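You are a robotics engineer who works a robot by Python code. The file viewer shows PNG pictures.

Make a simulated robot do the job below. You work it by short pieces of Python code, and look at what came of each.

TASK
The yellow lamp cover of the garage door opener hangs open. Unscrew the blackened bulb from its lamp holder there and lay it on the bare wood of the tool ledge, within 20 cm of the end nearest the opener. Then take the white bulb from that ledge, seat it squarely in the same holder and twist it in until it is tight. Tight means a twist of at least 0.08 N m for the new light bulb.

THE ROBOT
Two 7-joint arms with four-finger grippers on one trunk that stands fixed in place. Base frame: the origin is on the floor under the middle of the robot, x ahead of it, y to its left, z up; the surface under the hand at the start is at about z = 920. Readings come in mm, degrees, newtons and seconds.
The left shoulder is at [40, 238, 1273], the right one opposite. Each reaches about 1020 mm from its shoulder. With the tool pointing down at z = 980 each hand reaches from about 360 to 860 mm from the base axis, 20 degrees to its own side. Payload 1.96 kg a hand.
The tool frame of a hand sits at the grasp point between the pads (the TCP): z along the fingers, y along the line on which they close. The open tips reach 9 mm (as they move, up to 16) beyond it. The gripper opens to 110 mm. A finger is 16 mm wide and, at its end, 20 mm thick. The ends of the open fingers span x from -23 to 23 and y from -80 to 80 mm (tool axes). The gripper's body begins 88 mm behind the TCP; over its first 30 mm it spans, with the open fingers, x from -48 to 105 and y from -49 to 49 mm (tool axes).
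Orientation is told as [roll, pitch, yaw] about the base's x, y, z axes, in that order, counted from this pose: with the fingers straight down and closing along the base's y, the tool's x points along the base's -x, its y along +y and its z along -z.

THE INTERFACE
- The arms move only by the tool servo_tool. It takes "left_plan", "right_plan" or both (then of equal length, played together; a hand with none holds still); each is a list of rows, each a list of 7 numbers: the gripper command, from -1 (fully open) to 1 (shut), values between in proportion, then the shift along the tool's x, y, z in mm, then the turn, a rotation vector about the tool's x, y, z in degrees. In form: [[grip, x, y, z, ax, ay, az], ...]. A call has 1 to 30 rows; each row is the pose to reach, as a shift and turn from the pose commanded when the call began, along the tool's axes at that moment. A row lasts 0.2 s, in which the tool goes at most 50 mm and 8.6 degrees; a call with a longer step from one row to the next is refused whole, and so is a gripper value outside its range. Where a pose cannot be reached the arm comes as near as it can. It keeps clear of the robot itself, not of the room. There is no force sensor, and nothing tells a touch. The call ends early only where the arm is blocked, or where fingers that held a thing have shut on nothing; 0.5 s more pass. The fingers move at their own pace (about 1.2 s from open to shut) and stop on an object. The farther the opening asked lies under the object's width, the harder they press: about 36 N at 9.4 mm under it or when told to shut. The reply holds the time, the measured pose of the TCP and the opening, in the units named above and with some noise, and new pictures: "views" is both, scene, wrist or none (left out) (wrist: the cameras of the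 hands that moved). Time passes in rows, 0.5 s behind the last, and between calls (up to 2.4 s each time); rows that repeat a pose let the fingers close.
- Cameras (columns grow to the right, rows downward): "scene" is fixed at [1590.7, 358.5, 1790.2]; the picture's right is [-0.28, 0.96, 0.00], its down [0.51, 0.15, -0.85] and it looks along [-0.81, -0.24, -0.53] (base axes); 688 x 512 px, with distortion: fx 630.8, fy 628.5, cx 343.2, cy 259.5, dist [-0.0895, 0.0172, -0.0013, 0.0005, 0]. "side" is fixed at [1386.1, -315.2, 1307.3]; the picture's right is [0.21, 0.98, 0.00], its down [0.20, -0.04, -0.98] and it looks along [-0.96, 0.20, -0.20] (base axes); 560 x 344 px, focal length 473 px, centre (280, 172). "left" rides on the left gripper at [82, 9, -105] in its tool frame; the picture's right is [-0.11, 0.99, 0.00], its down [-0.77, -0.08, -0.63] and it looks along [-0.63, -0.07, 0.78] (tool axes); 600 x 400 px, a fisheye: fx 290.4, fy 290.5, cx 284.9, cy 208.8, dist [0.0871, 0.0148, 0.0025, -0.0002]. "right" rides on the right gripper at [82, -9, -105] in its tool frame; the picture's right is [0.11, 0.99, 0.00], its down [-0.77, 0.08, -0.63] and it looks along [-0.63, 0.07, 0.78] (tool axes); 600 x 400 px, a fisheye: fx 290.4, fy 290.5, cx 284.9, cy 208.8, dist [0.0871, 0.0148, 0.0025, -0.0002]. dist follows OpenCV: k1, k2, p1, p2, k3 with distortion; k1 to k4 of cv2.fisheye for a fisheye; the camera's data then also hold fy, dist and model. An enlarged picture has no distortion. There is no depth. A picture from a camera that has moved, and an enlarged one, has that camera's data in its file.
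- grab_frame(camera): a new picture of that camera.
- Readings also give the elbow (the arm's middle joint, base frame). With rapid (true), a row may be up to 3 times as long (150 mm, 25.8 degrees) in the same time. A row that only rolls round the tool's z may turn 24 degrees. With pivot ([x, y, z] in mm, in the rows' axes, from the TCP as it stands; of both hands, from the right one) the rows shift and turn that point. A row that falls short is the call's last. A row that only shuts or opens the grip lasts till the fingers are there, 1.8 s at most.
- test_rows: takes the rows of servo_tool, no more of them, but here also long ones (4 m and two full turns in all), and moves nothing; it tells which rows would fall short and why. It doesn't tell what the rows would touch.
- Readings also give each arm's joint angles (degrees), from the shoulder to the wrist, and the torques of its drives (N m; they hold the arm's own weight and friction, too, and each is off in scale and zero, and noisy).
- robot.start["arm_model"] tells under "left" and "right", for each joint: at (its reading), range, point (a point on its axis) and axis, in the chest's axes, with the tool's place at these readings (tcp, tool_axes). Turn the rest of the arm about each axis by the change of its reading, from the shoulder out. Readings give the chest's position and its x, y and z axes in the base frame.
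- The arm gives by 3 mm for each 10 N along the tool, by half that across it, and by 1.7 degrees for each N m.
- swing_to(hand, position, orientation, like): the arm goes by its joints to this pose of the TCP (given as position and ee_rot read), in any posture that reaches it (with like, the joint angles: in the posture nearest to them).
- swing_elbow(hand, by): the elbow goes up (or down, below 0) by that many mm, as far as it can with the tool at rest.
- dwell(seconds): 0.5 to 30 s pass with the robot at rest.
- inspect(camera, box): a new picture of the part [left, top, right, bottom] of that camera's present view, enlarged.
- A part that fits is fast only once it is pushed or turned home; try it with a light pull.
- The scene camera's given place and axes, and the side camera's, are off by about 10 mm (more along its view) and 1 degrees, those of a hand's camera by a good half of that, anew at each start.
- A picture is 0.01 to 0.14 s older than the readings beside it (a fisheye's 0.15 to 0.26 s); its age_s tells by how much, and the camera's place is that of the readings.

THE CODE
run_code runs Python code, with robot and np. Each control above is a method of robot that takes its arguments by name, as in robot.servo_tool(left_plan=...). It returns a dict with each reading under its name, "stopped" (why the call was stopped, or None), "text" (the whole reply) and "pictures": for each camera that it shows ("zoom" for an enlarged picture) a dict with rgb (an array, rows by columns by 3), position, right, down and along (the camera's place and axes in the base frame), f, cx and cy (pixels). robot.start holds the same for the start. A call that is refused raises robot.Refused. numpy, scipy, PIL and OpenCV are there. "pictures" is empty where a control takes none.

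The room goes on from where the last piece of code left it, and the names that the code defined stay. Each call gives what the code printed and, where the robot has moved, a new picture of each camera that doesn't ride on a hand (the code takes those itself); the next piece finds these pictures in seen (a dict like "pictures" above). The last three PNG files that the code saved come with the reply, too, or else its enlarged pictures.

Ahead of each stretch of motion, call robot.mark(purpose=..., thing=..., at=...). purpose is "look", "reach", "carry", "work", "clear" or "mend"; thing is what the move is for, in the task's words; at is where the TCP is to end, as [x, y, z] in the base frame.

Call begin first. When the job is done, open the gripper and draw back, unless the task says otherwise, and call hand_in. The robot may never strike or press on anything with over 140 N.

Request:
begin()

```text
The code runs in /workdir/runs/start0.
time: 0.0
left_position: [284.4, 466.9, 1255.0]
left_ee_rot: [0.0, 0.0, 0.0]
left_opening: 110.0
left_joint angles: [100.7, -8.9, 59.1, 131.2, 9.5, 134.6, 0.2]
left_joint torques: [24.18, -0.65, -7.81, -3.11, -0.07, 0.39, -0.02]
left_elbow: [471.8, 198.4, 1371.5]
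right_position: [454.3, -517.3, 1191.1]
right_ee_rot: [0.0, 0.0, -20.3]
right_opening: 110.1
right_joint angles: [98.7, -11.5, 77.1, 108.1, 32.7, 126.1, 57.2]
right_joint torques: [28.51, -0.21, -10.68, -0.92, -0.02, -0.04, -0.01]
right_elbow: [475.9, -179.9, 1348.3]
chest position: [0.2, -0.3, 1272.0]
chest axes: [[1.0, 0.0, 0.0], [0.0, 1.0, 0.0], [0.0, 0.0, 1.0]]
at 0 s; pictures: scene, side
```

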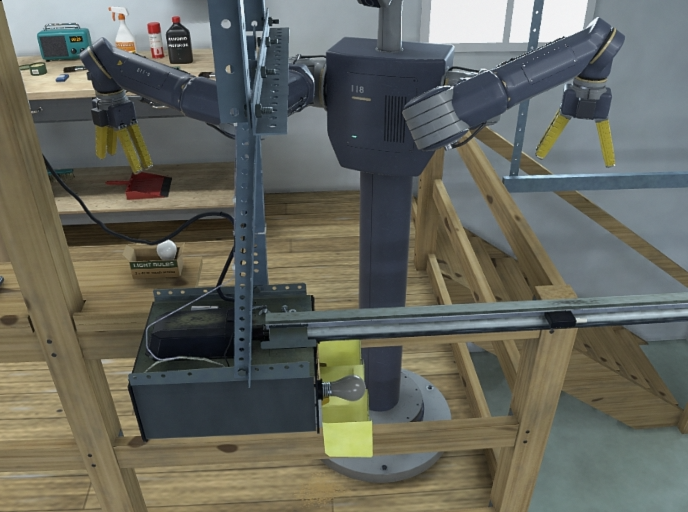

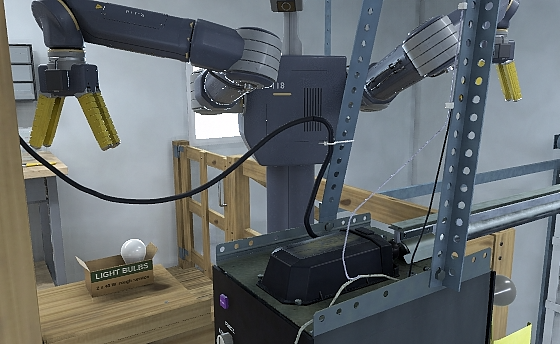

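```python
from PIL import Image
import cv2, json
print(robot.start.keys())
print(robot.start['arm_model'])
print(robot.start['text'])
def save(p,name,scale=1):
    im=Image.fromarray(np.asarray(p['rgb']).astype(np.uint8))
    if scale!=1: im=im.resize((int(im.width*scale),int(im.height*scale)),Image.LANCZOS)
    im.save(name)
P0={}
for c in ['scene','side','left','right']:
    r=robot.grab_frame(camera=c)
    P0[c]=r['pictures'][c]
    print(c,{k:v for k,v in P0[c].items() if k!='rgb'})
save(P0['scene'],'scene.png',2)
save(P0['left'],'left.png',2)
save(P0['right'],'right.png',2)
```

```text
dict_keys(['stopped', 'text', 'time', 'left_position', 'left_ee_rot', 'left_opening', 'left_joint angles', 'left_joint torques', 'left_elbow', 'right_position', 'right_ee_rot', 'right_opening', 'right_joint angles', 'right_joint torques', 'right_elbow', 'chest position', 'chest axes', 'pictures', 'arm_model'])
{'left': {'at': [100.66, -8.9, 59.13, 131.24, 9.51, 134.64, 0.23], 'range': [[-66.0, 170.0], [-23.0, 147.0], [-147.0, 147.0], [2.0, 144.0], [-164.0, 164.0], [-164.0, 164.0], [-172.0, 172.0]], 'point': [[40.0, 161.1, 0.0], [40.0, 238.3, 0.0], [168.9, 217.8, 24.3], [470.8, 197.9, 98.3], [428.4, 293.8, 144.9], [285.1, 466.6, 209.6], [285.1, 466.6, 154.6]], 'axis': [[0.0, -1.0, 0.0], [-0.1849, 0.0, 0.9828], [-0.9709, 0.1548, -0.1827], [-0.2368, -0.5068, 0.8289], [0.6132, -0.7397, -0.2771], [-0.0033, -0.8662, 0.4997], [0.0, -0.0005, 1.0]], 'slides': [False, False, False, False, False, False, False], 'tcp': [285.1, 466.7, -18.2], 'tool_axes': [[-1.0, -0.0001, 0.0], [-0.0001, 1.0, 0.0005], [0.0, 0.0005, -1.0]]}, 'right': {'at': [98.68, -11.53, 77.14, 108.05, 32.66, 126.07, 57.16], 'range': [[-66.0, 170.0], [-23.0, 147.0], [-147.0, 147.0], [2.0, 144.0], [-164.0, 164.0], [-164.0, 164.0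], [-172.0, 172.0]], 'point': [[40.0, -161.1, 0.0], [40.0, -238.3, 0.0], [168.6, -211.8, 19.6], [473.9, -181.4, 73.7], [489.6, -291.6, 101.9], [454.8, -518.2, 146.6], [454.8, -518.2, 91.6]], 'axis': [[0.0, -1.0, 0.0], [0.1509, 0.0, -0.9886], [0.9686, 0.1999, 0.1478], [0.1911, -0.2181, -0.957], [-0.1489, -0.9702, 0.1914], [0.5182, -0.6938, -0.5001], [0.0, -0.0001, -1.0]], 'slides': [False, False, False, False, False, False, False], 'tcp': [454.8, -518.2, -81.2], 'tool_axes': [[-0.9373, 0.3485, 0.0], [0.3485, 0.9373, -0.0001], [0.0, -0.0001, -1.0]]}}
time: 0.0
left_position: [284.4, 466.9, 1255.0]
left_ee_rot: [0.0, 0.0, 0.0]
left_opening: 110.0
left_joint angles: [100.7, -8.9, 59.1, 131.2, 9.5, 134.6, 0.2]
left_joint torques: [24.18, -0.65, -7.81, -3.11, -0.07, 0.39, -0.02]
left_elbow: [471.8, 198.4, 1371.5]
right_position: [454.3, -517.3, 1191.1]
right_ee_rot: [0.0, 0.0, -20.3]
right_opening: 110.1
right_joint angles: [98.7, -11.5, 77.1, 108.1, 32.7, 126.1, 57.2]
right_joint torques: [28.51, -0.21, -10.68, -0.92, -0.02, -0.04, -0.01]
right_elbow: [475.9, -179.9, 1348.3]
chest position: [0.2, -0.3, 1272.0]
chest axes: [[1.0, 0.0, 0.0], [0.0, 1.0, 0.0], [0.0, 0.0, 1.0]]
scene {'position': array([1590.7,  358.5, 1790.2]), 'right': array([-0.2827,  0.9592,  0.    ]), 'down': array([ 0.5107,  0.1505, -0.8465]), 'along': array([-0.812 , -0.2393, -0.5324]), 'f': 630.8, 'cx': 343.2, 'cy': 259.5, 'fy': 628.5, 'dist': array([-0.0895,  0.0172, -0.0013,  0.0005,  0.    ]), 'model': 'radial', 'age_s': 0.044}
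side {'position': array([1386.1, -315.2, 1307.3]), 'right': array([0.2053, 0.9787, 0.    ]), 'down': array([ 0.1969, -0.0413, -0.9795]), 'along': array([-0.9587,  0.2011, -0.2012]), 'f': 472.6, 'cx': 280.0, 'cy': 172.0, 'age_s': 0.042}
left {'position': array([ 203.7,  475.3, 1358.7]), 'right': array([ 1.056e-01,  9.944e-01, -6.000e-04]), 'down': array([ 0.7724, -0.0816,  0.6299]), 'along': array([ 0.6263, -0.0669, -0.7767]), 'f': 290.4, 'cx': 284.9, 'cy': 208.8, 'fy': 290.5, 'dist': array([ 0.0871,  0.0148,  0.0025, -0.0002]), 'model': 'fisheye', 'age_s': 0.198}
right {'position': array([ 373.4, -497.6, 1296.6]), 'right': array([ 2.466e-01,  9.691e-01, -2.000e-04]), 'down': array([ 0.7518, -0.1912,  0.631 ]), 'along': array([ 0.6116, -0.1557, -0.7757]), 'f': 290.4, 'cx': 284.9, 'cy': 208.8, 'fy': 290.5, 'dist': array([ 0.0871,  0.0148,  0.0025, -0.0002]), 'model': 'fisheye', 'age_s': 0.19}
at 0 s; pictures: scene.png, left.png, right.png
```

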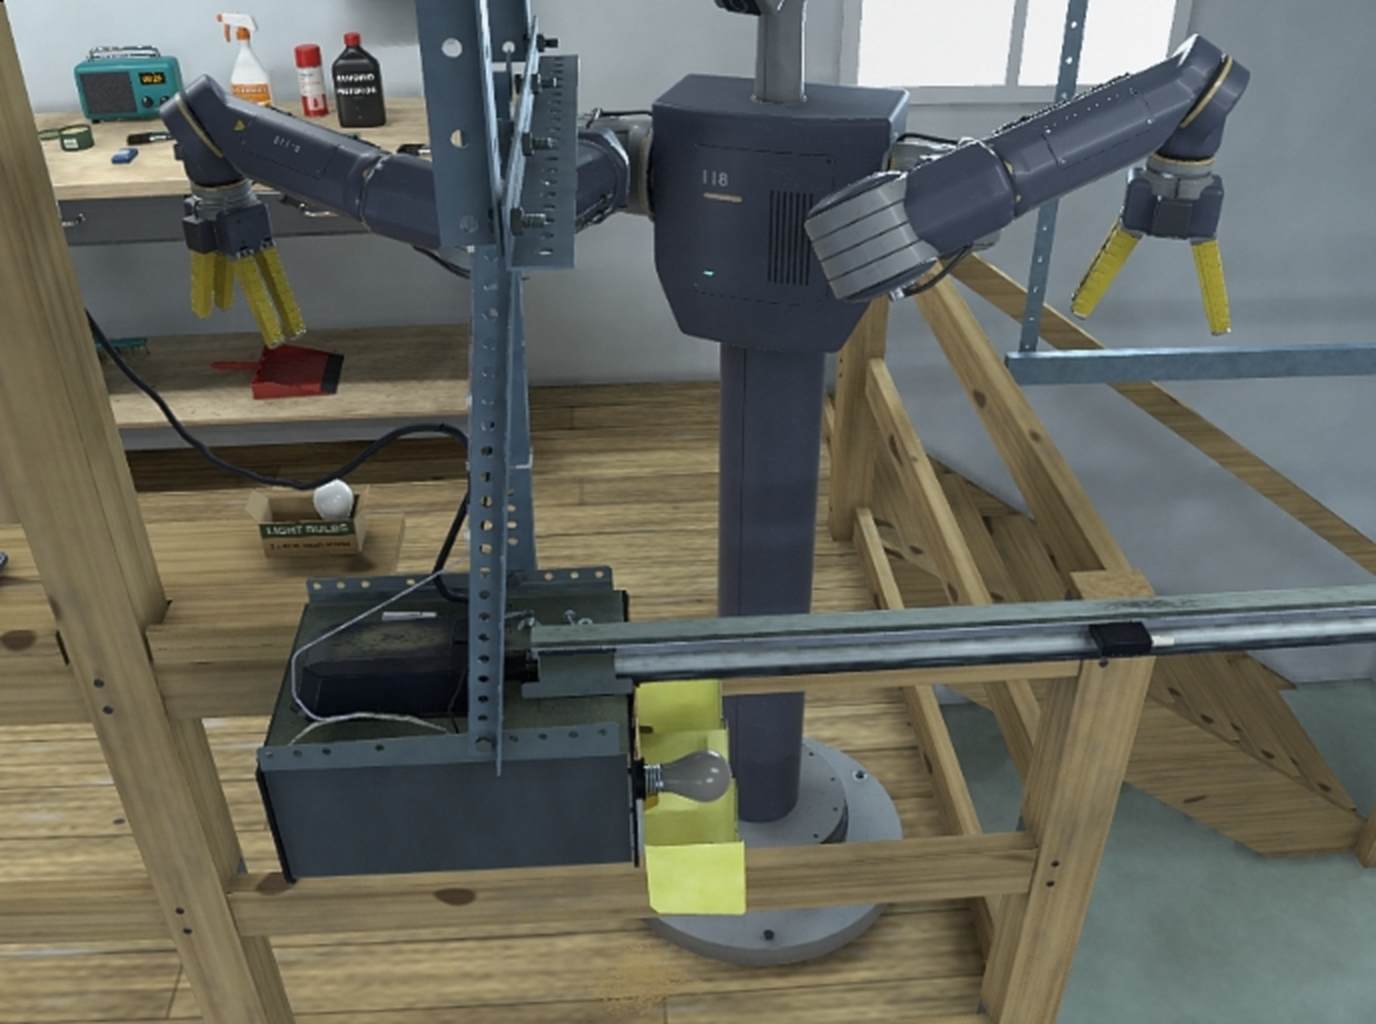

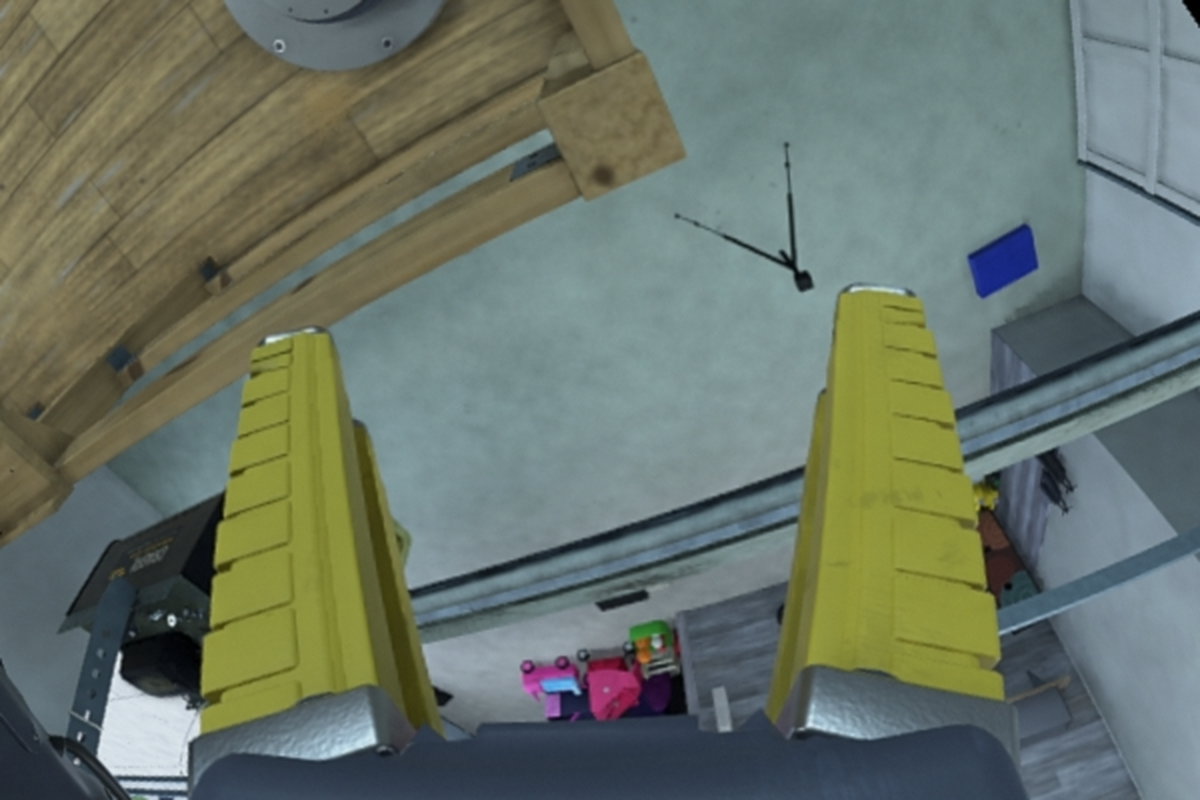

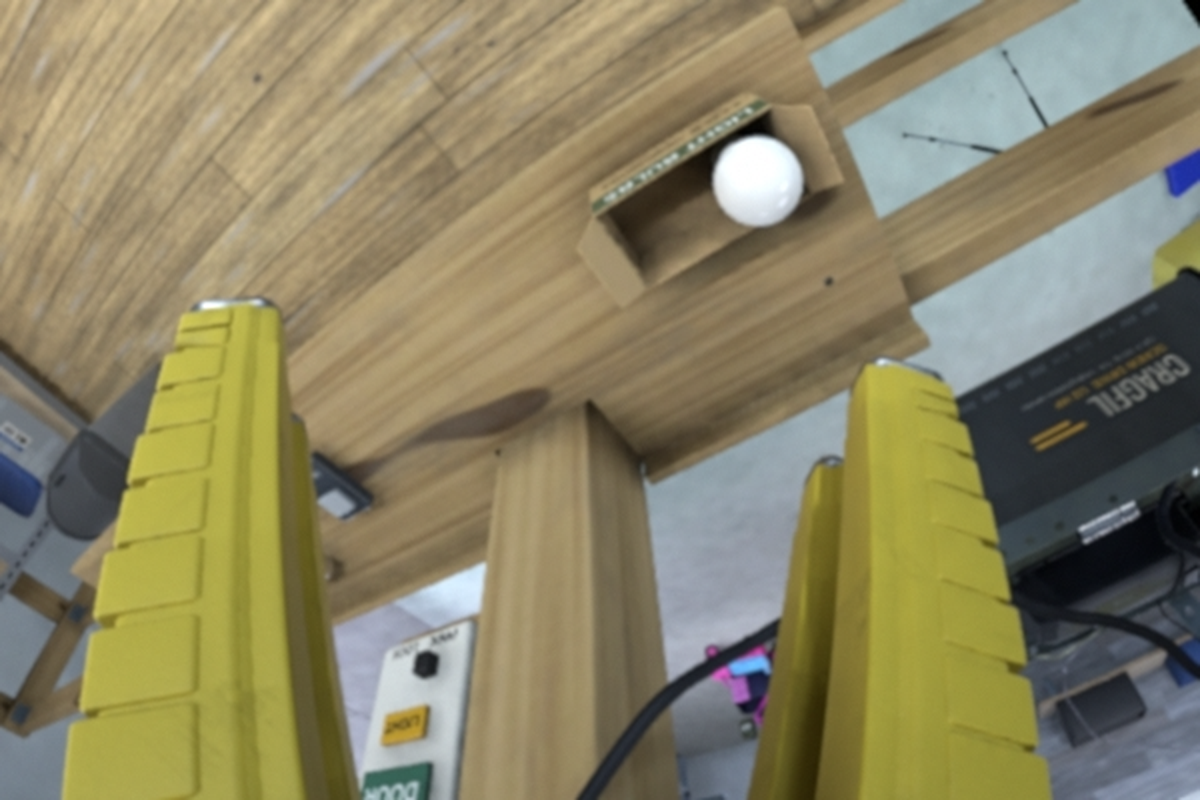

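```python
Z={}
def insp(cam,box,name):
    r=robot.inspect(camera=cam,box=box)
    p=r['pictures']['zoom']; Z[name]=p
    save(p,name+'.png')
    print(name,p['rgb'].shape,{k:v for k,v in p.items() if k!='rgb'})
    return p
insp('scene',[290,330,410,470],'z_holder')
insp('side',[460,250,560,344],'z_holder_side')
insp('side',[40,210,220,344],'z_box_side')
```

```text
z_holder (510, 688, 3) {'position': array([1590.7,  358.5, 1790.2]), 'right': array([-0.2827,  0.9592,  0.    ]), 'down': array([ 0.5107,  0.1505, -0.8465]), 'along': array([-0.812 , -0.2393, -0.5324]), 'f': 2246.8, 'cx': 319.5, 'cy': -252.5, 'age_s': 0.044}
z_holder_side (344, 560, 3) {'position': array([1386.1, -315.2, 1307.3]), 'right': array([0.2053, 0.9787, 0.    ]), 'down': array([ 0.1969, -0.0413, -0.9795]), 'along': array([-0.9587,  0.2011, -0.2012]), 'f': 1729.4, 'cx': -464.7, 'cy': -285.4, 'age_s': 0.042}
z_box_side (344, 560, 3) {'position': array([1386.1, -315.2, 1307.3]), 'right': array([0.2053, 0.9787, 0.    ]), 'down': array([ 0.1969, -0.0413, -0.9795]), 'along': array([-0.9587,  0.2011, -0.2012]), 'f': 1213.2, 'cx': 665.1, 'cy': -97.6, 'age_s': 0.042}
at 0 s; pictures: z_holder.png, z_holder_side.png, z_box_side.png
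```

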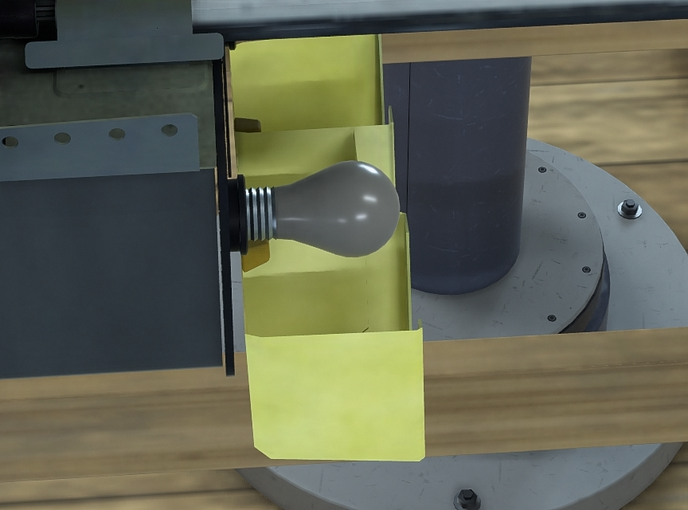

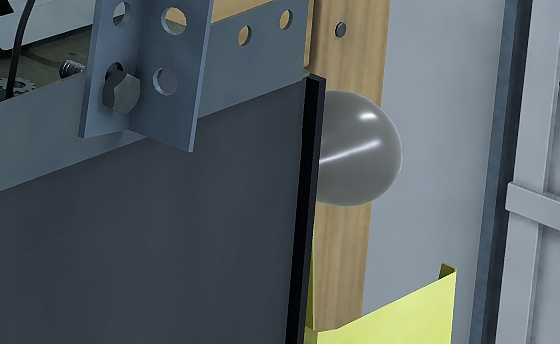

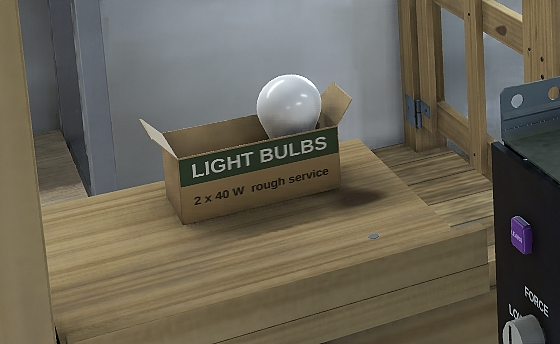

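```python
from scipy.spatial.transform import Rotation as Rot
from scipy.optimize import least_squares
np.set_printoptions(precision=3,suppress=True,linewidth=150)
def camR(p):
    M=np.array([p['right'],p['down'],p['along']],float).T
    U,_,Vt=np.linalg.svd(M); return U@Vt
def Kof(p): return np.array([[p['f'],0,p['cx']],[0,p.get('fy',p['f']),p['cy']],[0,0,1.]])
def ray(p,uv):
    K=Kof(p); pt=np.array(uv,float).reshape(1,1,2)
    m=p.get('model')
    if m=='fisheye':
        xd=np.array([(uv[0]-K[0,2])/K[0,0],(uv[1]-K[1,2])/K[1,1]]); td=np.linalg.norm(xd); t=td; k=p['dist']
        for _ in range(20):
            fv=t*(1+k[0]*t**2+k[1]*t**4+k[2]*t**6+k[3]*t**8)-td
            t-=fv/(1+3*k[0]*t**2+5*k[1]*t**4+7*k[2]*t**6+9*k[3]*t**8)
        d=np.r_[np.sin(t)*xd/max(td,1e-9),np.cos(t)]
    else:
        if m=='radial': n=cv2.undistortPoints(pt,K,np.array(p['dist'],float)).ravel()
        else: n=np.array([(uv[0]-K[0,2])/K[0,0],(uv[1]-K[1,2])/K[1,1]])
        d=np.r_[n,1.]
    d=camR(p)@d
    return np.array(p['position'],float),d/np.linalg.norm(d)
def proj(p,X):
    X=np.atleast_2d(np.array(X,float)); c=(X-p['position'])@camR(p); K=Kof(p); m=p.get('model')
    if m=='fisheye':
        r=np.linalg.norm(c[:,:2],axis=1); t=np.arctan2(r,c[:,2]); k=p['dist']
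        td=t*(1+k[0]*t**2+k[1]*t**4+k[2]*t**6+k[3]*t**8)
        n=c[:,:2]/np.maximum(r,1e-9)[:,None]*td[:,None]
        uv=n*[K[0,0],K[1,1]]+[K[0,2],K[1,2]]
    elif m=='radial':
        uv=cv2.projectPoints(c,np.zeros(3),np.zeros(3),K,np.array(p['dist'],float))[0].reshape(-1,2)
    else: uv=c[:,:2]/c[:,2:]*[K[0,0],K[1,1]]+[K[0,2],K[1,2]]
    return uv
def tri(obs):
    A=np.zeros((3,3));b=np.zeros(3);rs=[]
    for p,uv in obs:
        o,d=ray(p,uv);M=np.eye(3)-np.outer(d,d);A+=M;b+=M@o;rs.append((o,d))
    X=np.linalg.solve(A,b)
    return X,[round(float(np.linalg.norm(np.cross(X-o,d))),1) for o,d in rs]
def onz(p,uv,z):
    o,d=ray(p,uv); return o+d*(z-o[2])/d[2]
print('dark',tri([(Z['z_holder'],(353,209)),(Z['z_holder_side'],(342,148))]))
print('white',tri([(P0['scene'],(166.7,249.5)),(Z['z_box_side'],(289,105)),(P0['right'],(378.7,90))]))
insp('scene',[100,210,220,330],'z_box')
insp('scene',[305,365,375,415],'z_holder2')
insp('left',[0,200,300,400],'z_left')
```

```text
dark (array([800.665, 143.968, 994.653]), [8.3, 8.3])
white (array([ 476.377, -418.167,  988.641]), [16.9, 16.0, 5.1])
z_box (510, 688, 3) {'position': array([1590.7,  358.5, 1790.2]), 'right': array([-0.283,  0.959,  0.   ]), 'down': array([ 0.511,  0.15 , -0.847]), 'along': array([-0.812, -0.239, -0.532]), 'f': 2629.6, 'cx': 1116.5, 'cy': 209.6, 'age_s': 0.044}
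z_holder2 (510, 688, 3) {'position': array([1590.7,  358.5, 1790.2]), 'right': array([-0.283,  0.959,  0.   ]), 'down': array([ 0.511,  0.15 , -0.847]), 'along': array([-0.812, -0.239, -0.532]), 'f': 6161.3, 'cx': 375.4, 'cy': -1031.5, 'age_s': 0.044}
z_left (600, 600, 3) {'position': array([ 203.7,  475.3, 1358.7]), 'right': array([ 0.106,  0.994, -0.001]), 'down': array([ 0.772, -0.082,  0.63 ]), 'along': array([ 0.626, -0.067, -0.777]), 'f': 393.1, 'cx': 577.0, 'cy': 114.0, 'age_s': 0.198}
at 0 s; pictures: z_box.png, z_holder2.png, z_left.png
```

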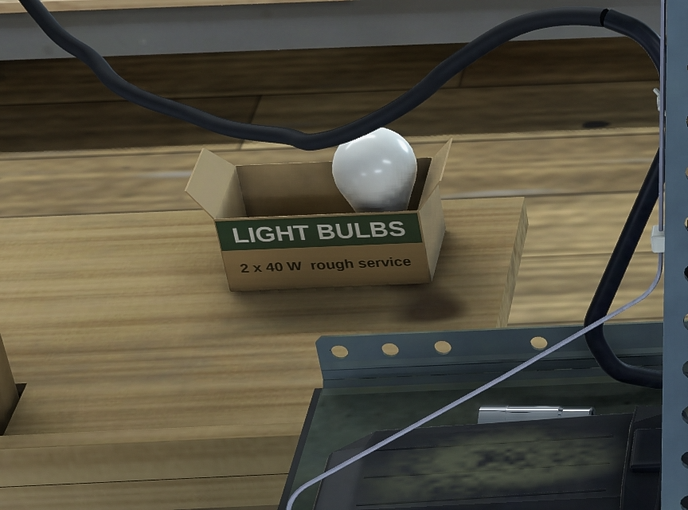

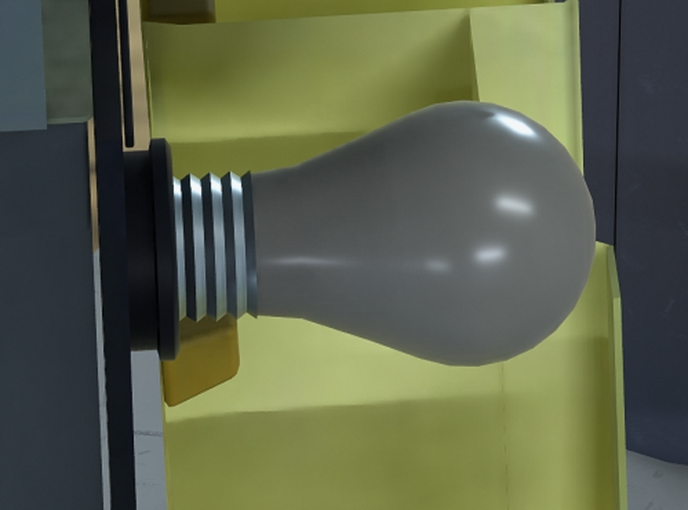

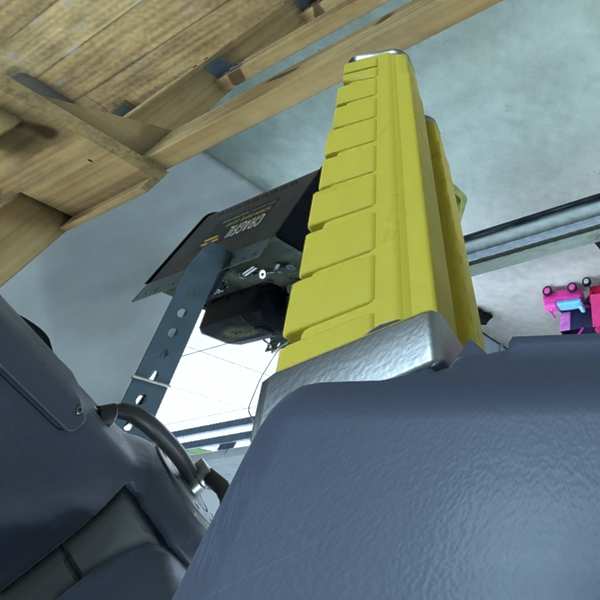

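```python
insp('scene',[70,85,190,185],'s_rg')
insp('scene',[520,80,640,180],'s_lg')
insp('side',[10,60,150,160],'d_rg')
```

```text
s_rg (510, 688, 3) {'position': array([1590.7,  358.5, 1790.2]), 'right': array([-0.283,  0.959,  0.   ]), 'down': array([ 0.511,  0.15 , -0.847]), 'along': array([-0.812, -0.239, -0.532]), 'f': 3094.6, 'cx': 1408.6, 'cy': 878.4, 'age_s': 0.044}
s_lg (510, 688, 3) {'position': array([1590.7,  358.5, 1790.2]), 'right': array([-0.283,  0.959,  0.   ]), 'down': array([ 0.511,  0.15 , -0.847]), 'along': array([-0.812, -0.239, -0.532]), 'f': 3082.1, 'cx': -835.0, 'cy': 902.1, 'age_s': 0.044}
d_rg (344, 560, 3) {'position': array([1386.1, -315.2, 1307.3]), 'right': array([0.205, 0.979, 0.   ]), 'down': array([ 0.197, -0.041, -0.98 ]), 'along': array([-0.959,  0.201, -0.201]), 'f': 1625.6, 'cx': 963.2, 'cy': 385.3, 'age_s': 0.042}
at 0 s; pictures: s_rg.png, s_lg.png, d_rg.png
```

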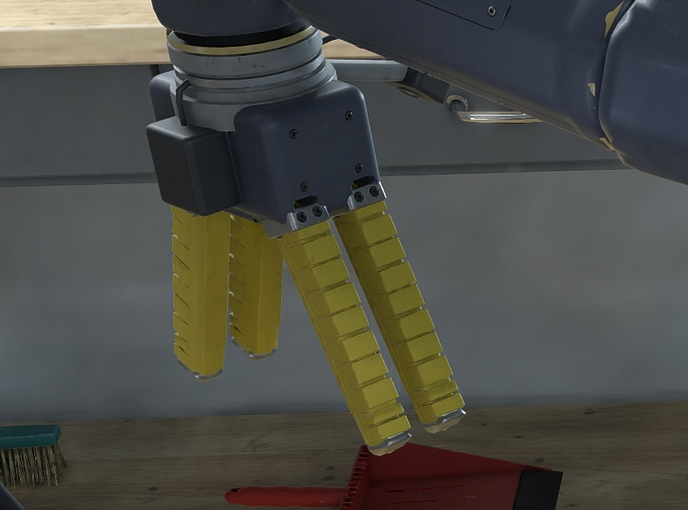

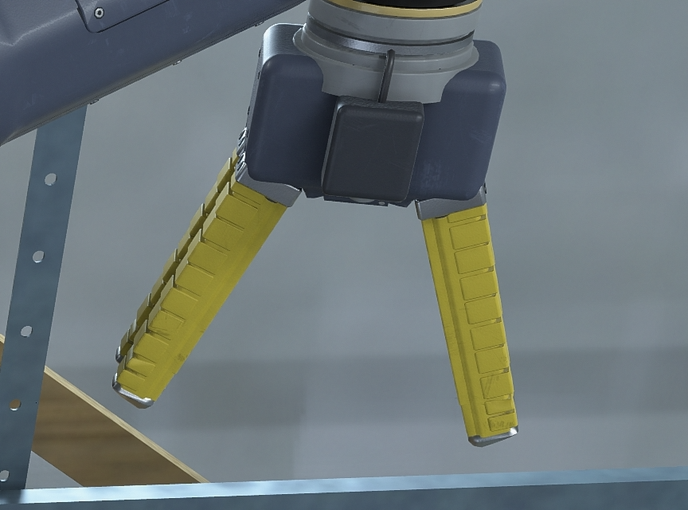

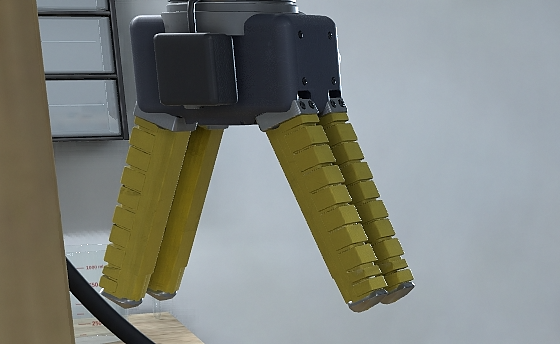

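```python
insp('scene',[115,270,345,450],'s_op')
insp('side',[200,200,400,330],'d_op1')
insp('side',[360,190,560,330],'d_op2')
```

```text
s_op (510, 688, 3) {'position': array([1590.7,  358.5, 1790.2]), 'right': array([-0.283,  0.959,  0.   ]), 'down': array([ 0.511,  0.15 , -0.847]), 'along': array([-0.812, -0.239, -0.532]), 'f': 1737.8, 'cx': 662.7, 'cy': -29.0, 'age_s': 0.044}
d_op1 (344, 560, 3) {'position': array([1386.1, -315.2, 1307.3]), 'right': array([0.205, 0.979, 0.   ]), 'down': array([ 0.197, -0.041, -0.98 ]), 'along': array([-0.959,  0.201, -0.201]), 'f': 1250.5, 'cx': 227.1, 'cy': -74.1, 'age_s': 0.042}
d_op2 (344, 560, 3) {'position': array([1386.1, -315.2, 1307.3]), 'right': array([0.205, 0.979, 0.   ]), 'down': array([ 0.197, -0.041, -0.98 ]), 'along': array([-0.959,  0.201, -0.201]), 'f': 1161.2, 'cx': -128.0, 'cy': -44.2, 'age_s': 0.042}
at 0 s; pictures: s_op.png, d_op1.png, d_op2.png
```

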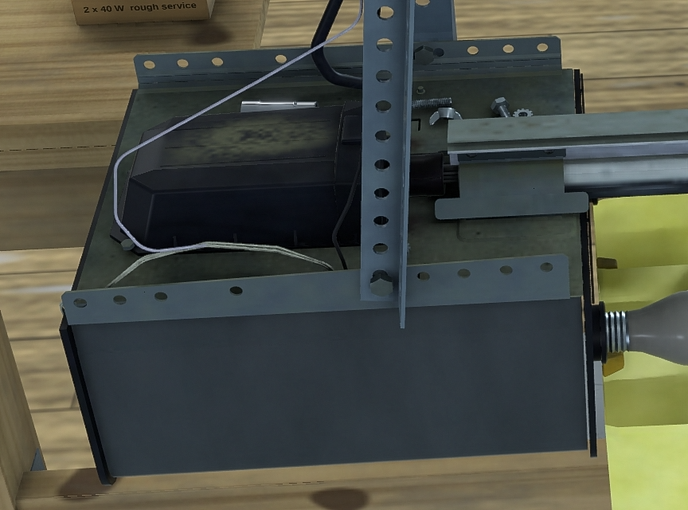

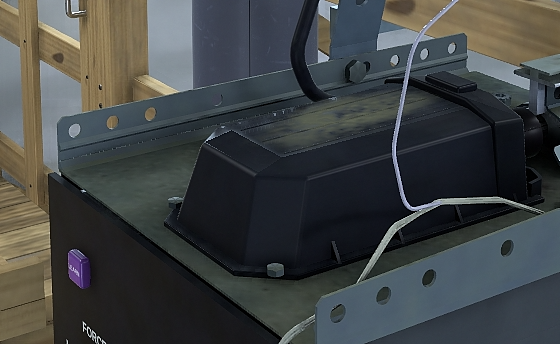

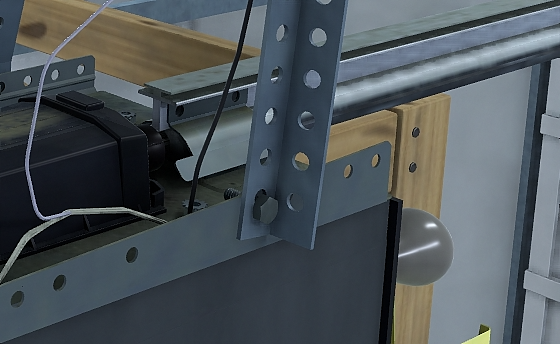

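```python
insp('scene',[470,250,688,410],'s_post')
insp('right',[260,0,480,200],'r_box')
insp('side',[420,10,560,110],'d_lg')
```

```text
s_post (510, 688, 3) {'position': array([1590.7,  358.5, 1790.2]), 'right': array([-0.283,  0.959,  0.   ]), 'down': array([ 0.511,  0.15 , -0.847]), 'along': array([-0.812, -0.239, -0.532]), 'f': 1897.9, 'cx': -383.0, 'cy': 34.0, 'age_s': 0.044}
r_box (600, 600, 3) {'position': array([ 373.4, -497.6, 1296.6]), 'right': array([ 0.247,  0.969, -0.   ]), 'down': array([ 0.752, -0.191,  0.631]), 'along': array([ 0.612, -0.156, -0.776]), 'f': 616.3, 'cx': 60.4, 'cy': 597.8, 'age_s': 0.19}
d_lg (344, 560, 3) {'position': array([1386.1, -315.2, 1307.3]), 'right': array([0.205, 0.979, 0.   ]), 'down': array([ 0.197, -0.041, -0.98 ]), 'along': array([-0.959,  0.201, -0.201]), 'f': 1625.6, 'cx': -403.2, 'cy': 557.3, 'age_s': 0.042}
at 0 s; pictures: s_post.png, r_box.png, d_lg.png
```

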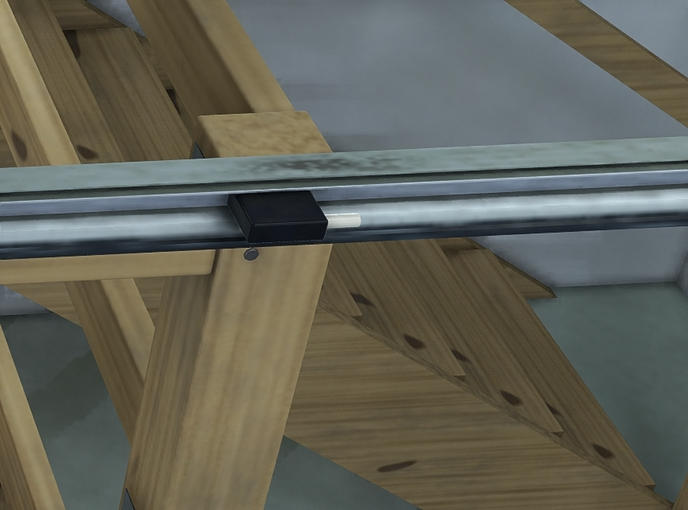

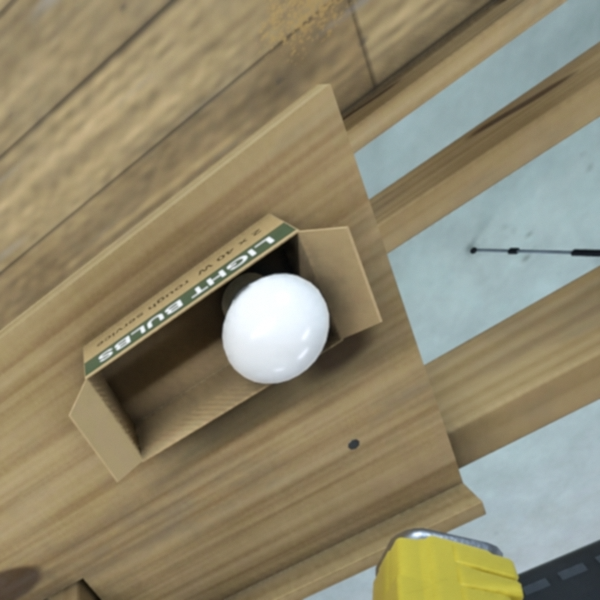

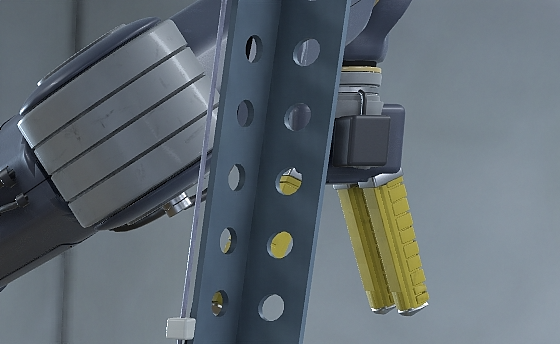

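```python
R0=np.array([[-1,0,0],[0,1,0],[0,0,-1.]])
def rpy2R(r): return Rot.from_euler('xyz',r,degrees=True).as_matrix()@R0
def R2rpy(R): return Rot.from_matrix(R@R0.T).as_euler('xyz',degrees=True)
S=robot.start
print(rpy2R(S['right_ee_rot']).T)
def pose(r,h): return np.array(r[h+'_position'],float),rpy2R(r[h+'_ee_rot'])
# tag pictures with camera and hand pose
camof={'z_holder':'scene','z_holder_side':'side','z_box_side':'side','z_box':'scene','z_holder2':'scene','z_left':'left','s_rg':'scene','s_lg':'scene','d_rg':'side','s_op':'scene','d_op1':'side','d_op2':'side','s_post':'scene','r_box':'right','d_lg':'side'}
for c in P0: Z['P0'+c]=P0[c]; camof['P0'+c]=c
for k,c in camof.items():
    Z[k]['cam']=c
def corr(p,x):
    q=dict(p); R=camR(p)
    q['position']=np.array(p['position'])+R@x[:3]
    R2=R@Rot.from_rotvec(np.radians(x[3:])).as_matrix()
    q['right'],q['down'],q['along']=R2.T
    return q
tips=[('s_rg','right',-1,-1,(203,373)),('s_rg','right',1,-1,(257,353)),('s_rg','right',-1,1,(389,446)),('s_rg','right',1,1,(444,423)),
('d_rg','right',-1,-1,(122,302)),('d_rg','right',1,-1,(160,294)),('d_rg','right',-1,1,(368,301)),('d_rg','right',1,1,(397,293)),
('s_lg','left',-1,-1,(133,398)),('s_lg','left',-1,1,(493,439)),('d_lg','left',-1,1,(412,310)),('d_lg','left',1,1,(384,309))]
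tips=[(n,pose(S,h),sx,sy,uv) for n,h,sx,sy,uv in tips]
F={}
for i,(a,b) in enumerate(zip([(150,65),(183,63),(217,62),(281,59),(473,50),(508,48),(542,47)],[(74,130),(112,122),(150,114),(218,99),(395,61),(424,54),(451,48)])):
    F['n%d'%i]=[('s_op',a),('d_op1',b)]
for i,(a,b) in enumerate(zip([(79,302),(120,299),(161,296),(236,290)],[(338,313),(383,295),(429,278),(507,248)])):
    F['f%d'%i]=[('s_op',a),('d_op1',b)]
F['f6']=[('s_op',(506,270)),('d_op2',(348,171))];F['f7']=[('s_op',(546,267)),('d_op2',(376,160))]
F['bFTL']=[('z_box',(217,220)),('z_box_side',(178,159)),('r_box',(141,460))]
F['bFTR']=[('z_box',(418,212)),('z_box_side',(338,126)),('r_box',(343,338))]
F['bFBL']=[('z_box',(231,291)),('z_box_side',(183,225))]
F['bFBR']=[('z_box',(430,283)),('z_box_side',(340,188))]
F['bBTL']=[('z_box',(236,166)),('z_box_side',(163,133)),('r_box',(86,376))]
F['flLB']=[('z_box',(204,149)),('z_box_side',(139,119)),('r_box',(69,414))]
F['flLF']=[('z_box',(185,191)),('r_box',(118,481))]
F['flRB']=[('z_box',(452,138)),('z_box_side',(334,82)),('r_box',(349,227))]
F['flRF']=[('z_box',(438,181)),('z_box_side',(352,99)),('r_box',(382,321))]
F['ledgeC']=[('z_box',(524,197)),('z_box_side',(358,139)),('r_box',(329,84))]
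F['screw']=[('z_box_side',(374,237)),('r_box',(353,444))]
F['white']=[('z_box',(374.5,168)),('z_box_side',(289,106)),('r_box',(275.5,328))]
F['dark']=[('z_holder2',(464,233)),('z_holder_side',(343,148))]
cams=['scene','side','left','right']
def runBA(extra=None):
    global CX,PT,TIP
    names=list(F)
    X0=np.concatenate([np.zeros(24),[15,68,6]]+[tri([(Z[n],uv) for n,uv in F[k]])[0] for k in names])
    def res(x):
        cx={c:x[6*i:6*i+6] for i,c in enumerate(cams)}; tp=x[24:27]; P={k:x[27+3*i:30+3*i] for i,k in enumerate(names)}
        cache={}
        def cp(n):
            if n not in cache: cache[n]=corr(Z[n],cx[Z[n]['cam']])
            return cache[n]
        r=[]
        for c in cams:
            s=1 if c in('scene','side') else .55
            r+=list(cx[c]/(np.array([7,7,12,.7,.7,.7])*s))
        r+=list((tp-[15,68,6])/[1,3,2])
        for n,(p,R),sx,sy,uv in tips:
            r+=list((proj(cp(n),p+R@(tp*[sx,sy,1]))[0]-uv)/3)
        for k in names:
            for n,uv in F[k]: r+=list((proj(cp(n),P[k])[0]-uv)/1.2)
        # level constraints
        zs=[P[k][2] for k in names if k[0] in 'nf' and k[1].isdigit()]
        r+=list((np.array(zs)-np.mean(zs))/.5)
        zs=[P[k][2] for k in ['bFBL','bFBR','ledgeC','screw']]
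        r+=list((np.array(zs)-np.mean(zs))/1)
        if extra: r+=list(extra(P,cp))
        return np.array(r)
    s=least_squares(res,X0,loss='soft_l1',f_scale=2)
    x=s.x;CX={c:x[6*i:6*i+6] for i,c in enumerate(cams)};TIP=x[24:27];PT={k:x[27+3*i:30+3*i] for i,k in enumerate(names)}
    print('rms',np.sqrt(np.mean(s.fun**2)),'max',np.abs(s.fun).max(),np.abs(s.fun).argmax())
    return s
s=runBA()
print(CX,TIP)
for k in PT: print(k,PT[k].round(1))
for a,b in [('n0','n6'),('f0','f7')]:
    d=PT[b]-PT[a];print(np.degrees(np.arctan2(d[1],d[0])),np.linalg.norm(d))
d=PT['f0']-PT['n0'];print(np.degrees(np.arctan2(d[1],d[0])),np.linalg.norm(d))
def C(n): 
    p=Z[n] if isinstance(n,str) else n
    return corr(p,CX[p['cam']])
```

```text
[[-0.938  0.347  0.   ]
 [ 0.347  0.938  0.   ]
 [ 0.     0.    -1.   ]]
rms 0.801084517125865 max 4.390866860415201 102
{'scene': array([-1.674, -4.272,  9.654, -1.042, -0.393, -0.128]), 'side': array([-4.787,  2.409, -4.089,  0.543, -0.161,  0.507]), 'left': array([ 0.,  0., -0., -0., -0.,  0.]), 'right': array([-0.28 , -1.325, 12.785,  0.257, -0.006,  0.113])} [15.407 70.652  5.083]
n0 [ 748.  -273.1 1070.1]
n1 [ 739.7 -251.8 1070.1]
n2 [ 731.8 -229.7 1070.1]
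n3 [ 716.  -188.1 1070.2]
n4 [ 667.   -63.8 1069.9]
n5 [ 657.6  -41.  1069.9]
n6 [ 649.   -18.8 1069.8]
f0 [ 966.8 -191.3 1069.3]
f1 [ 957.3 -170.  1069.3]
f2 [ 948.5 -147.7 1069.5]
f3 [ 931.8 -106.8 1070. ]
f6 [ 871.8   41.6 1071.4]
f7 [ 863.1   64.  1071.8]
bFTL [ 541.6 -493.7  971. ]
bFTR [ 502.1 -387.7  971.2]
bFBL [ 541.9 -494.1  921.9]
bFBR [ 501.3 -388.9  921.5]
bBTL [ 488.9 -513.6  971.5]
flLB [ 499.6 -525.4  987.4]
flLF [ 542.5 -509.   987.8]
flRB [ 449.8 -392.6  988.3]
flRF [ 492.4 -377.   988.1]
ledgeC [ 404.6 -379.5  921.8]
screw [ 589.6 -362.   921.7]
white [ 484.8 -423.1  983.8]
dark [809.2 135.7 992.1]
111.27445952687987 272.89155419365915
112.10526936474254 275.5538289914372
20.489645069765675 233.6252036306178
at 0 s; pictures: none, as the robot has not moved
```

```python
insp('scene',[250,295,340,360],'s_rail')
insp('side',[395,205,475,275],'d_rail')
insp('side',[470,185,560,275],'d_rail2')
```

```text
s_rail (510, 688, 3) {'position': array([1590.7,  358.5, 1790.2]), 'right': array([-0.283,  0.959,  0.   ]), 'down': array([ 0.511,  0.15 , -0.847]), 'along': array([-0.812, -0.239, -0.532]), 'f': 4799.8, 'cx': 712.3, 'cy': -266.8, 'age_s': 0.044}
d_rail (344, 560, 3) {'position': array([1386.1, -315.2, 1307.3]), 'right': array([0.205, 0.979, 0.   ]), 'down': array([ 0.197, -0.041, -0.98 ]), 'along': array([-0.959,  0.201, -0.201]), 'f': 2322.3, 'cx': -481.7, 'cy': -162.2, 'age_s': 0.042}
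d_rail2 (344, 560, 3) {'position': array([1386.1, -315.2, 1307.3]), 'right': array([0.205, 0.979, 0.   ]), 'down': array([ 0.197, -0.041, -0.98 ]), 'along': array([-0.959,  0.201, -0.201]), 'f': 1806.3, 'cx': -510.2, 'cy': -49.7, 'age_s': 0.042}
at 0 s; pictures: s_rail.png, d_rail.png, d_rail2.png
```

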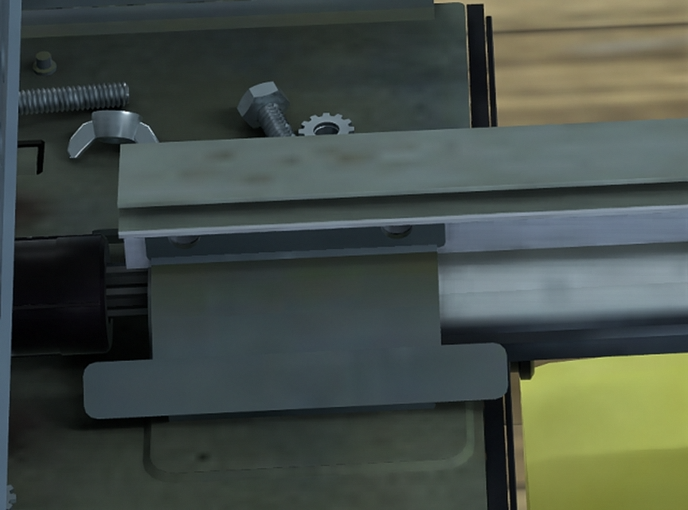

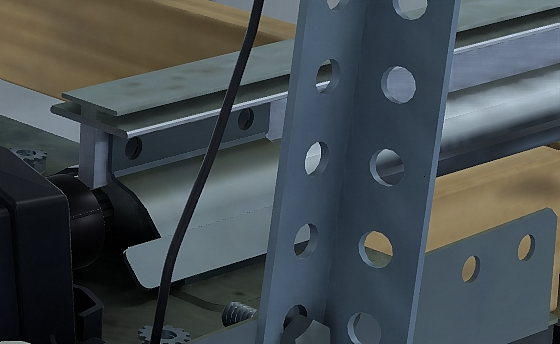

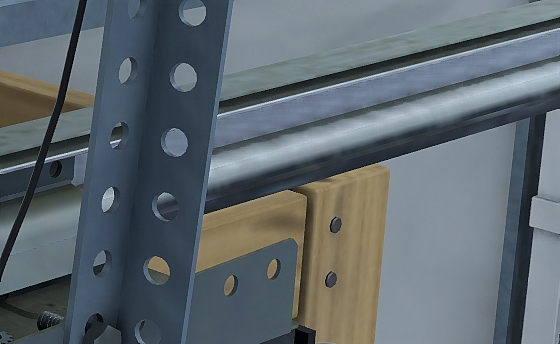

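```python
insp('left',[200,0,400,160],'l_post')
insp('left',[190,200,420,380],'l_rail')
insp('right',[230,60,500,330],'r_ledge')
```

```text
l_post (600, 600, 3) {'position': array([ 203.7,  475.3, 1358.7]), 'right': array([ 0.106,  0.994, -0.001]), 'down': array([ 0.772, -0.082,  0.63 ]), 'along': array([ 0.626, -0.067, -0.777]), 'f': 735.5, 'cx': 251.5, 'cy': 677.9, 'age_s': 0.198}
l_rail (600, 600, 3) {'position': array([ 203.7,  475.3, 1358.7]), 'right': array([ 0.106,  0.994, -0.001]), 'down': array([ 0.772, -0.082,  0.63 ]), 'along': array([ 0.626, -0.067, -0.777]), 'f': 662.2, 'cx': 243.0, 'cy': 84.4, 'age_s': 0.198}
r_ledge (600, 600, 3) {'position': array([ 373.4, -497.6, 1296.6]), 'right': array([ 0.247,  0.969, -0.   ]), 'down': array([ 0.752, -0.191,  0.631]), 'along': array([ 0.612, -0.156, -0.776]), 'f': 525.4, 'cx': 111.6, 'cy': 334.3, 'age_s': 0.19}
at 0 s; pictures: l_post.png, l_rail.png, r_ledge.png
```

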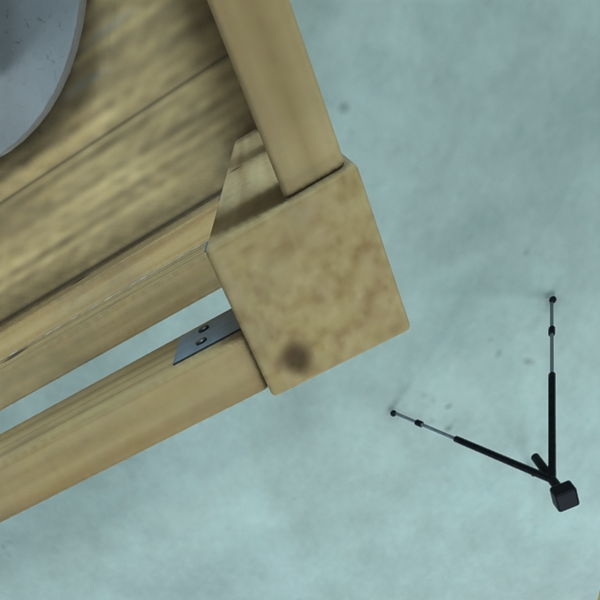

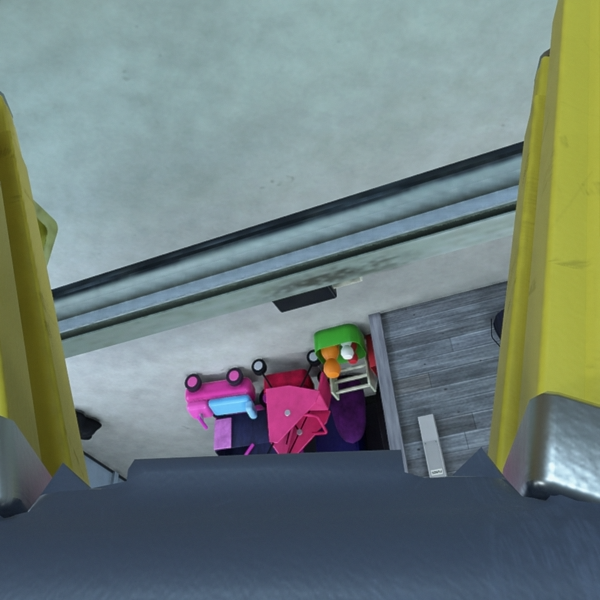

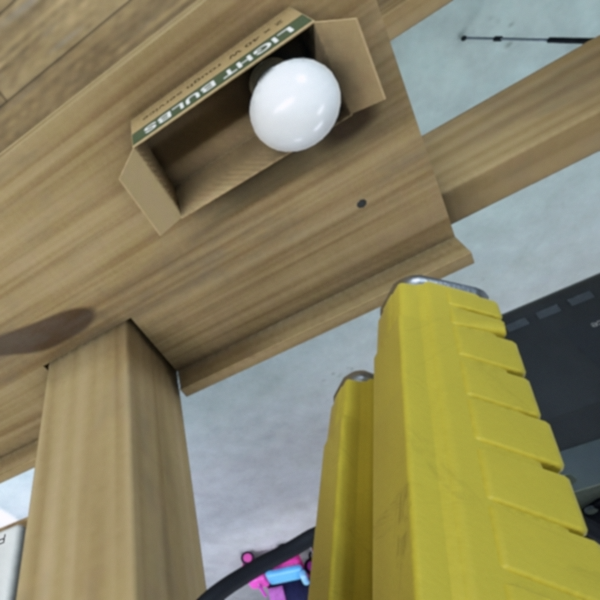

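```python
for k,c in {'s_rail':'scene','d_rail':'side','d_rail2':'side','l_post':'left','l_rail':'left','r_ledge':'right'}.items(): Z[k]['cam']=c
def insp(cam,box,name,show=True):
    r=robot.inspect(camera=cam,box=[int(round(b)) for b in box])
    p=r['pictures']['zoom']; p['cam']=cam; Z[name]=p
    if show: save(p,name+'.png')
    return p
def grab(cam,name,scale=2,show=True):
    p=robot.grab_frame(camera=cam)['pictures'][cam]; p['cam']=cam; Z[name]=p
    if show: save(p,name+'.png',scale)
    return p
F['railTN']=[('s_rail',(121,144)),('d_rail',(62,93))]
F['railTF']=[('s_rail',(118,206)),('d_rail',(116,112))]
F['railB1']=[('s_rail',(183,237)),('d_rail',(134,148))]
F['railB2']=[('s_rail',(398,230)),('d_rail',(246,119))]
F['postBL']=[('s_post',(198,116)),('l_post',(208,251))]
F['postBR']=[('s_post',(306,111)),('l_post',(354,164))]
F['postFR']=[('d_rail2',(388,166)),('l_post',(409,326))]
F['postFL']=[('d_rail2',(316,188)),('l_post',(274,393))]
F['covTR']=[('z_holder',(423,330)),('z_holder_side',(457,271))]
F['trolL']=[('s_post',(248,228)),('l_rail',(281,312))]
F['trolR']=[('s_post',(328,223)),('l_rail',(337,296))]
s=runBA();print(CX)
ang=np.radians(21.2)
U=np.array([np.cos(ang),np.sin(ang),0]);V=np.array([-np.sin(ang),np.cos(ang),0]);W=np.array([0,0,1.])
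Lm=np.array([U,V,W])
def loc(X): return np.array(X)@Lm.T
def glo(X): return np.array(X,float)@Lm
for k in PT: print(k,PT[k].round(1),loc(PT[k]).round(1))
def onl(p,uv,ax,val):
    o,d=ray(p,uv);o=loc(o);d=loc(d);return (o+d*(val-o[ax])/d[ax]).round(1)
for uv in [(453,236),(473,262),(130,318),(46,366),(178,370)]: print('ledge',uv,onl(C('r_ledge'),uv,2,921))
ur=loc((PT['railTN']+PT['railTF'])/2)[0]
for n,uv in [('d_rail2',(205,213)),('d_rail2',(558,112)),('s_rail',(600,357)),('s_post',(680,226)),('l_rail',(55,289)),('l_rail',(520,142))]: print('rail bottom',n,onl(C(n),uv,0,ur),loc(ray(C(n),uv)[1]))
uc=loc(PT['covTR'])
for uv in [(423,330),(247,335),(425,455),(255,450)]: print('cover far wall',onl(C('z_holder'),uv,0,uc[0]))
for uv in [(404,213),(393,122),(382,35)]: print('cover ribs',onl(C('z_holder'),uv,2,uc[2]))
ub=loc(PT['dark'])[0]
for uv in [(597,229),(464,233),(255,244),(175,248),(152,250),(128,250)]: print('bulb',uv,onl(C('z_holder2'),uv,0,ub))
```

```text
rms 0.7720280983841917 max 4.11456581532652 102
{'scene': array([-0.708, -4.695, 10.4  , -1.077, -0.432, -0.127]), 'side': array([-5.6  ,  1.973, -4.705,  0.479, -0.104,  0.514]), 'left': array([-1.5  , -0.057, -9.105, -0.01 , -0.052, -0.349]), 'right': array([-0.379, -1.729, 13.147,  0.27 , -0.027,  0.104])}
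n0 [ 747.5 -273.3 1069.5] [ 598.  -525.1 1069.5]
n1 [ 739.2 -252.  1069.5] [ 598.1 -502.2 1069.5]
n2 [ 731.3 -229.8 1069.5] [ 598.7 -478.7 1069.5]
n3 [ 715.6 -188.1 1069.6] [ 599.1 -434.2 1069.6]
n4 [ 666.8  -63.7 1069.3] [ 598.6 -300.5 1069.3]
n5 [ 657.4  -40.8 1069.3] [ 598.2 -275.8 1069.3]
n6 [ 648.8  -18.7 1069.2] [ 598.1 -252.  1069.2]
f0 [ 966.2 -191.4 1068.6] [ 831.6 -527.9 1068.6]
f1 [ 956.7 -170.1 1068.6] [ 830.5 -504.5 1068.6]
f2 [ 947.9 -147.7 1068.9] [ 830.4 -480.5 1068.9]
f3 [ 931.3 -106.7 1069.4] [ 829.7 -436.3 1069.4]
f6 [ 871.5   41.9 1071. ] [ 827.7 -276.1 1071. ]
f7 [ 862.9   64.3 1071.4] [ 827.7 -252.1 1071.4]
bFTL [ 541.4 -493.9  970.3] [ 326.1 -656.3  970.3]
bFTR [ 502.  -387.9  970.5] [ 327.7 -543.1  970.5]
bFBL [ 541.6 -494.4  921.1] [ 326.1 -656.8  921.1]
bFBR [ 501.1 -389.1  920.7] [ 326.4 -544.   920.7]
bBTL [ 488.8 -513.8  970.8] [ 269.9 -655.8  970.8]
flLB [ 499.4 -525.6  986.8] [ 275.5 -670.7  986.8]
flLF [ 542.3 -509.2  987.2] [ 321.5 -670.8  987.2]
flRB [ 449.6 -392.7  987.6] [ 277.2 -528.8  987.6]
flRF [ 492.2 -377.1  987.4] [ 322.5 -529.6  987.4]
ledgeC [ 404.4 -379.7  921. ] [ 239.7 -500.2  921. ]
screw [ 589.5 -362.2  921. ] [ 418.6 -550.8  921. ]
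white [ 484.7 -423.2  983.1] [ 298.8 -569.8  983.1]
dark [809.2 135.9 991.8] [ 803.5 -165.9  991.8]
railTN [ 780.1  -32.4 1099.5] [ 715.6 -312.3 1099.5]
railTF [ 800.3  -24.8 1099. ] [ 737.2 -312.5 1099. ]
railB1 [ 790.3  -13.8 1084.4] [ 731.9 -298.7 1084.4]
railB2 [ 772.4   32.2 1083.6] [ 731.8 -249.3 1083.6]
postBL [267.5 440.4 902. ] [408.7 313.9 902. ]
postBR [236.1 521.7 902.3] [408.7 401.  902.3]
postFR [317.  551.9 902.6] [495.1 399.9 902.6]
postFL [347.7 471.  902.5] [494.5 313.4 902.5]
covTR [829.4 178.5 942. ] [ 837.9 -133.5  942. ]
trolL [ 646.3  455.4 1085.8] [ 767.3  190.8 1085.8]
trolR [ 628.8  499.2 1086.2] [ 766.7  238.  1086.2]
ledge (453, 236) [ 486.9 -502.1  921. ]
ledge (473, 262) [ 520.7 -494.9  921. ]
ledge (130, 318) [ 407.  -750.3  921. ]
ledge (46, 366) [ 407.8 -846.   921. ]
ledge (178, 370) [ 484.1 -748.1  921. ]
rail bottom d_rail2 [ 726.4 -144.6 1043.4] [-0.539  0.782 -0.313]
rail bottom d_rail2 [ 726.4  145.8 1040. ] [-0.418  0.875 -0.246]
rail bottom s_rail [ 726.4 -202.8 1037.1] [-0.758  0.033 -0.651]
rail bottom s_post [ 726.4  491.6 1035.2] [-0.64   0.536 -0.551]
rail bottom l_rail [ 726.4   -3.1 1032.2] [ 0.594 -0.6   -0.535]
rail bottom l_rail [ 726.4  394.8 1034.6] [ 0.745  0.048 -0.666]
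cover far wall [ 837.9 -133.4  940.6]
cover far wall [ 837.9 -220.2  944.5]
cover far wall [ 837.9 -130.2  847.4]
cover far wall [ 837.9 -217.8  859.6]
cover ribs [ 758.9 -134.4  942. ]
cover ribs [ 689.7 -133.   942. ]
cover ribs [ 616.8 -131.8  942. ]
bulb (597, 229) [ 803.5 -141.9  991. ]
bulb (464, 233) [ 803.5 -165.9  991.8]
bulb (255, 244) [ 803.5 -203.5  992. ]
bulb (175, 248) [ 803.5 -217.9  992.1]
bulb (152, 250) [ 803.5 -222.   992. ]
bulb (128, 250) [ 803.5 -226.3  992.3]
at 0 s; pictures: none, as the robot has not moved
```

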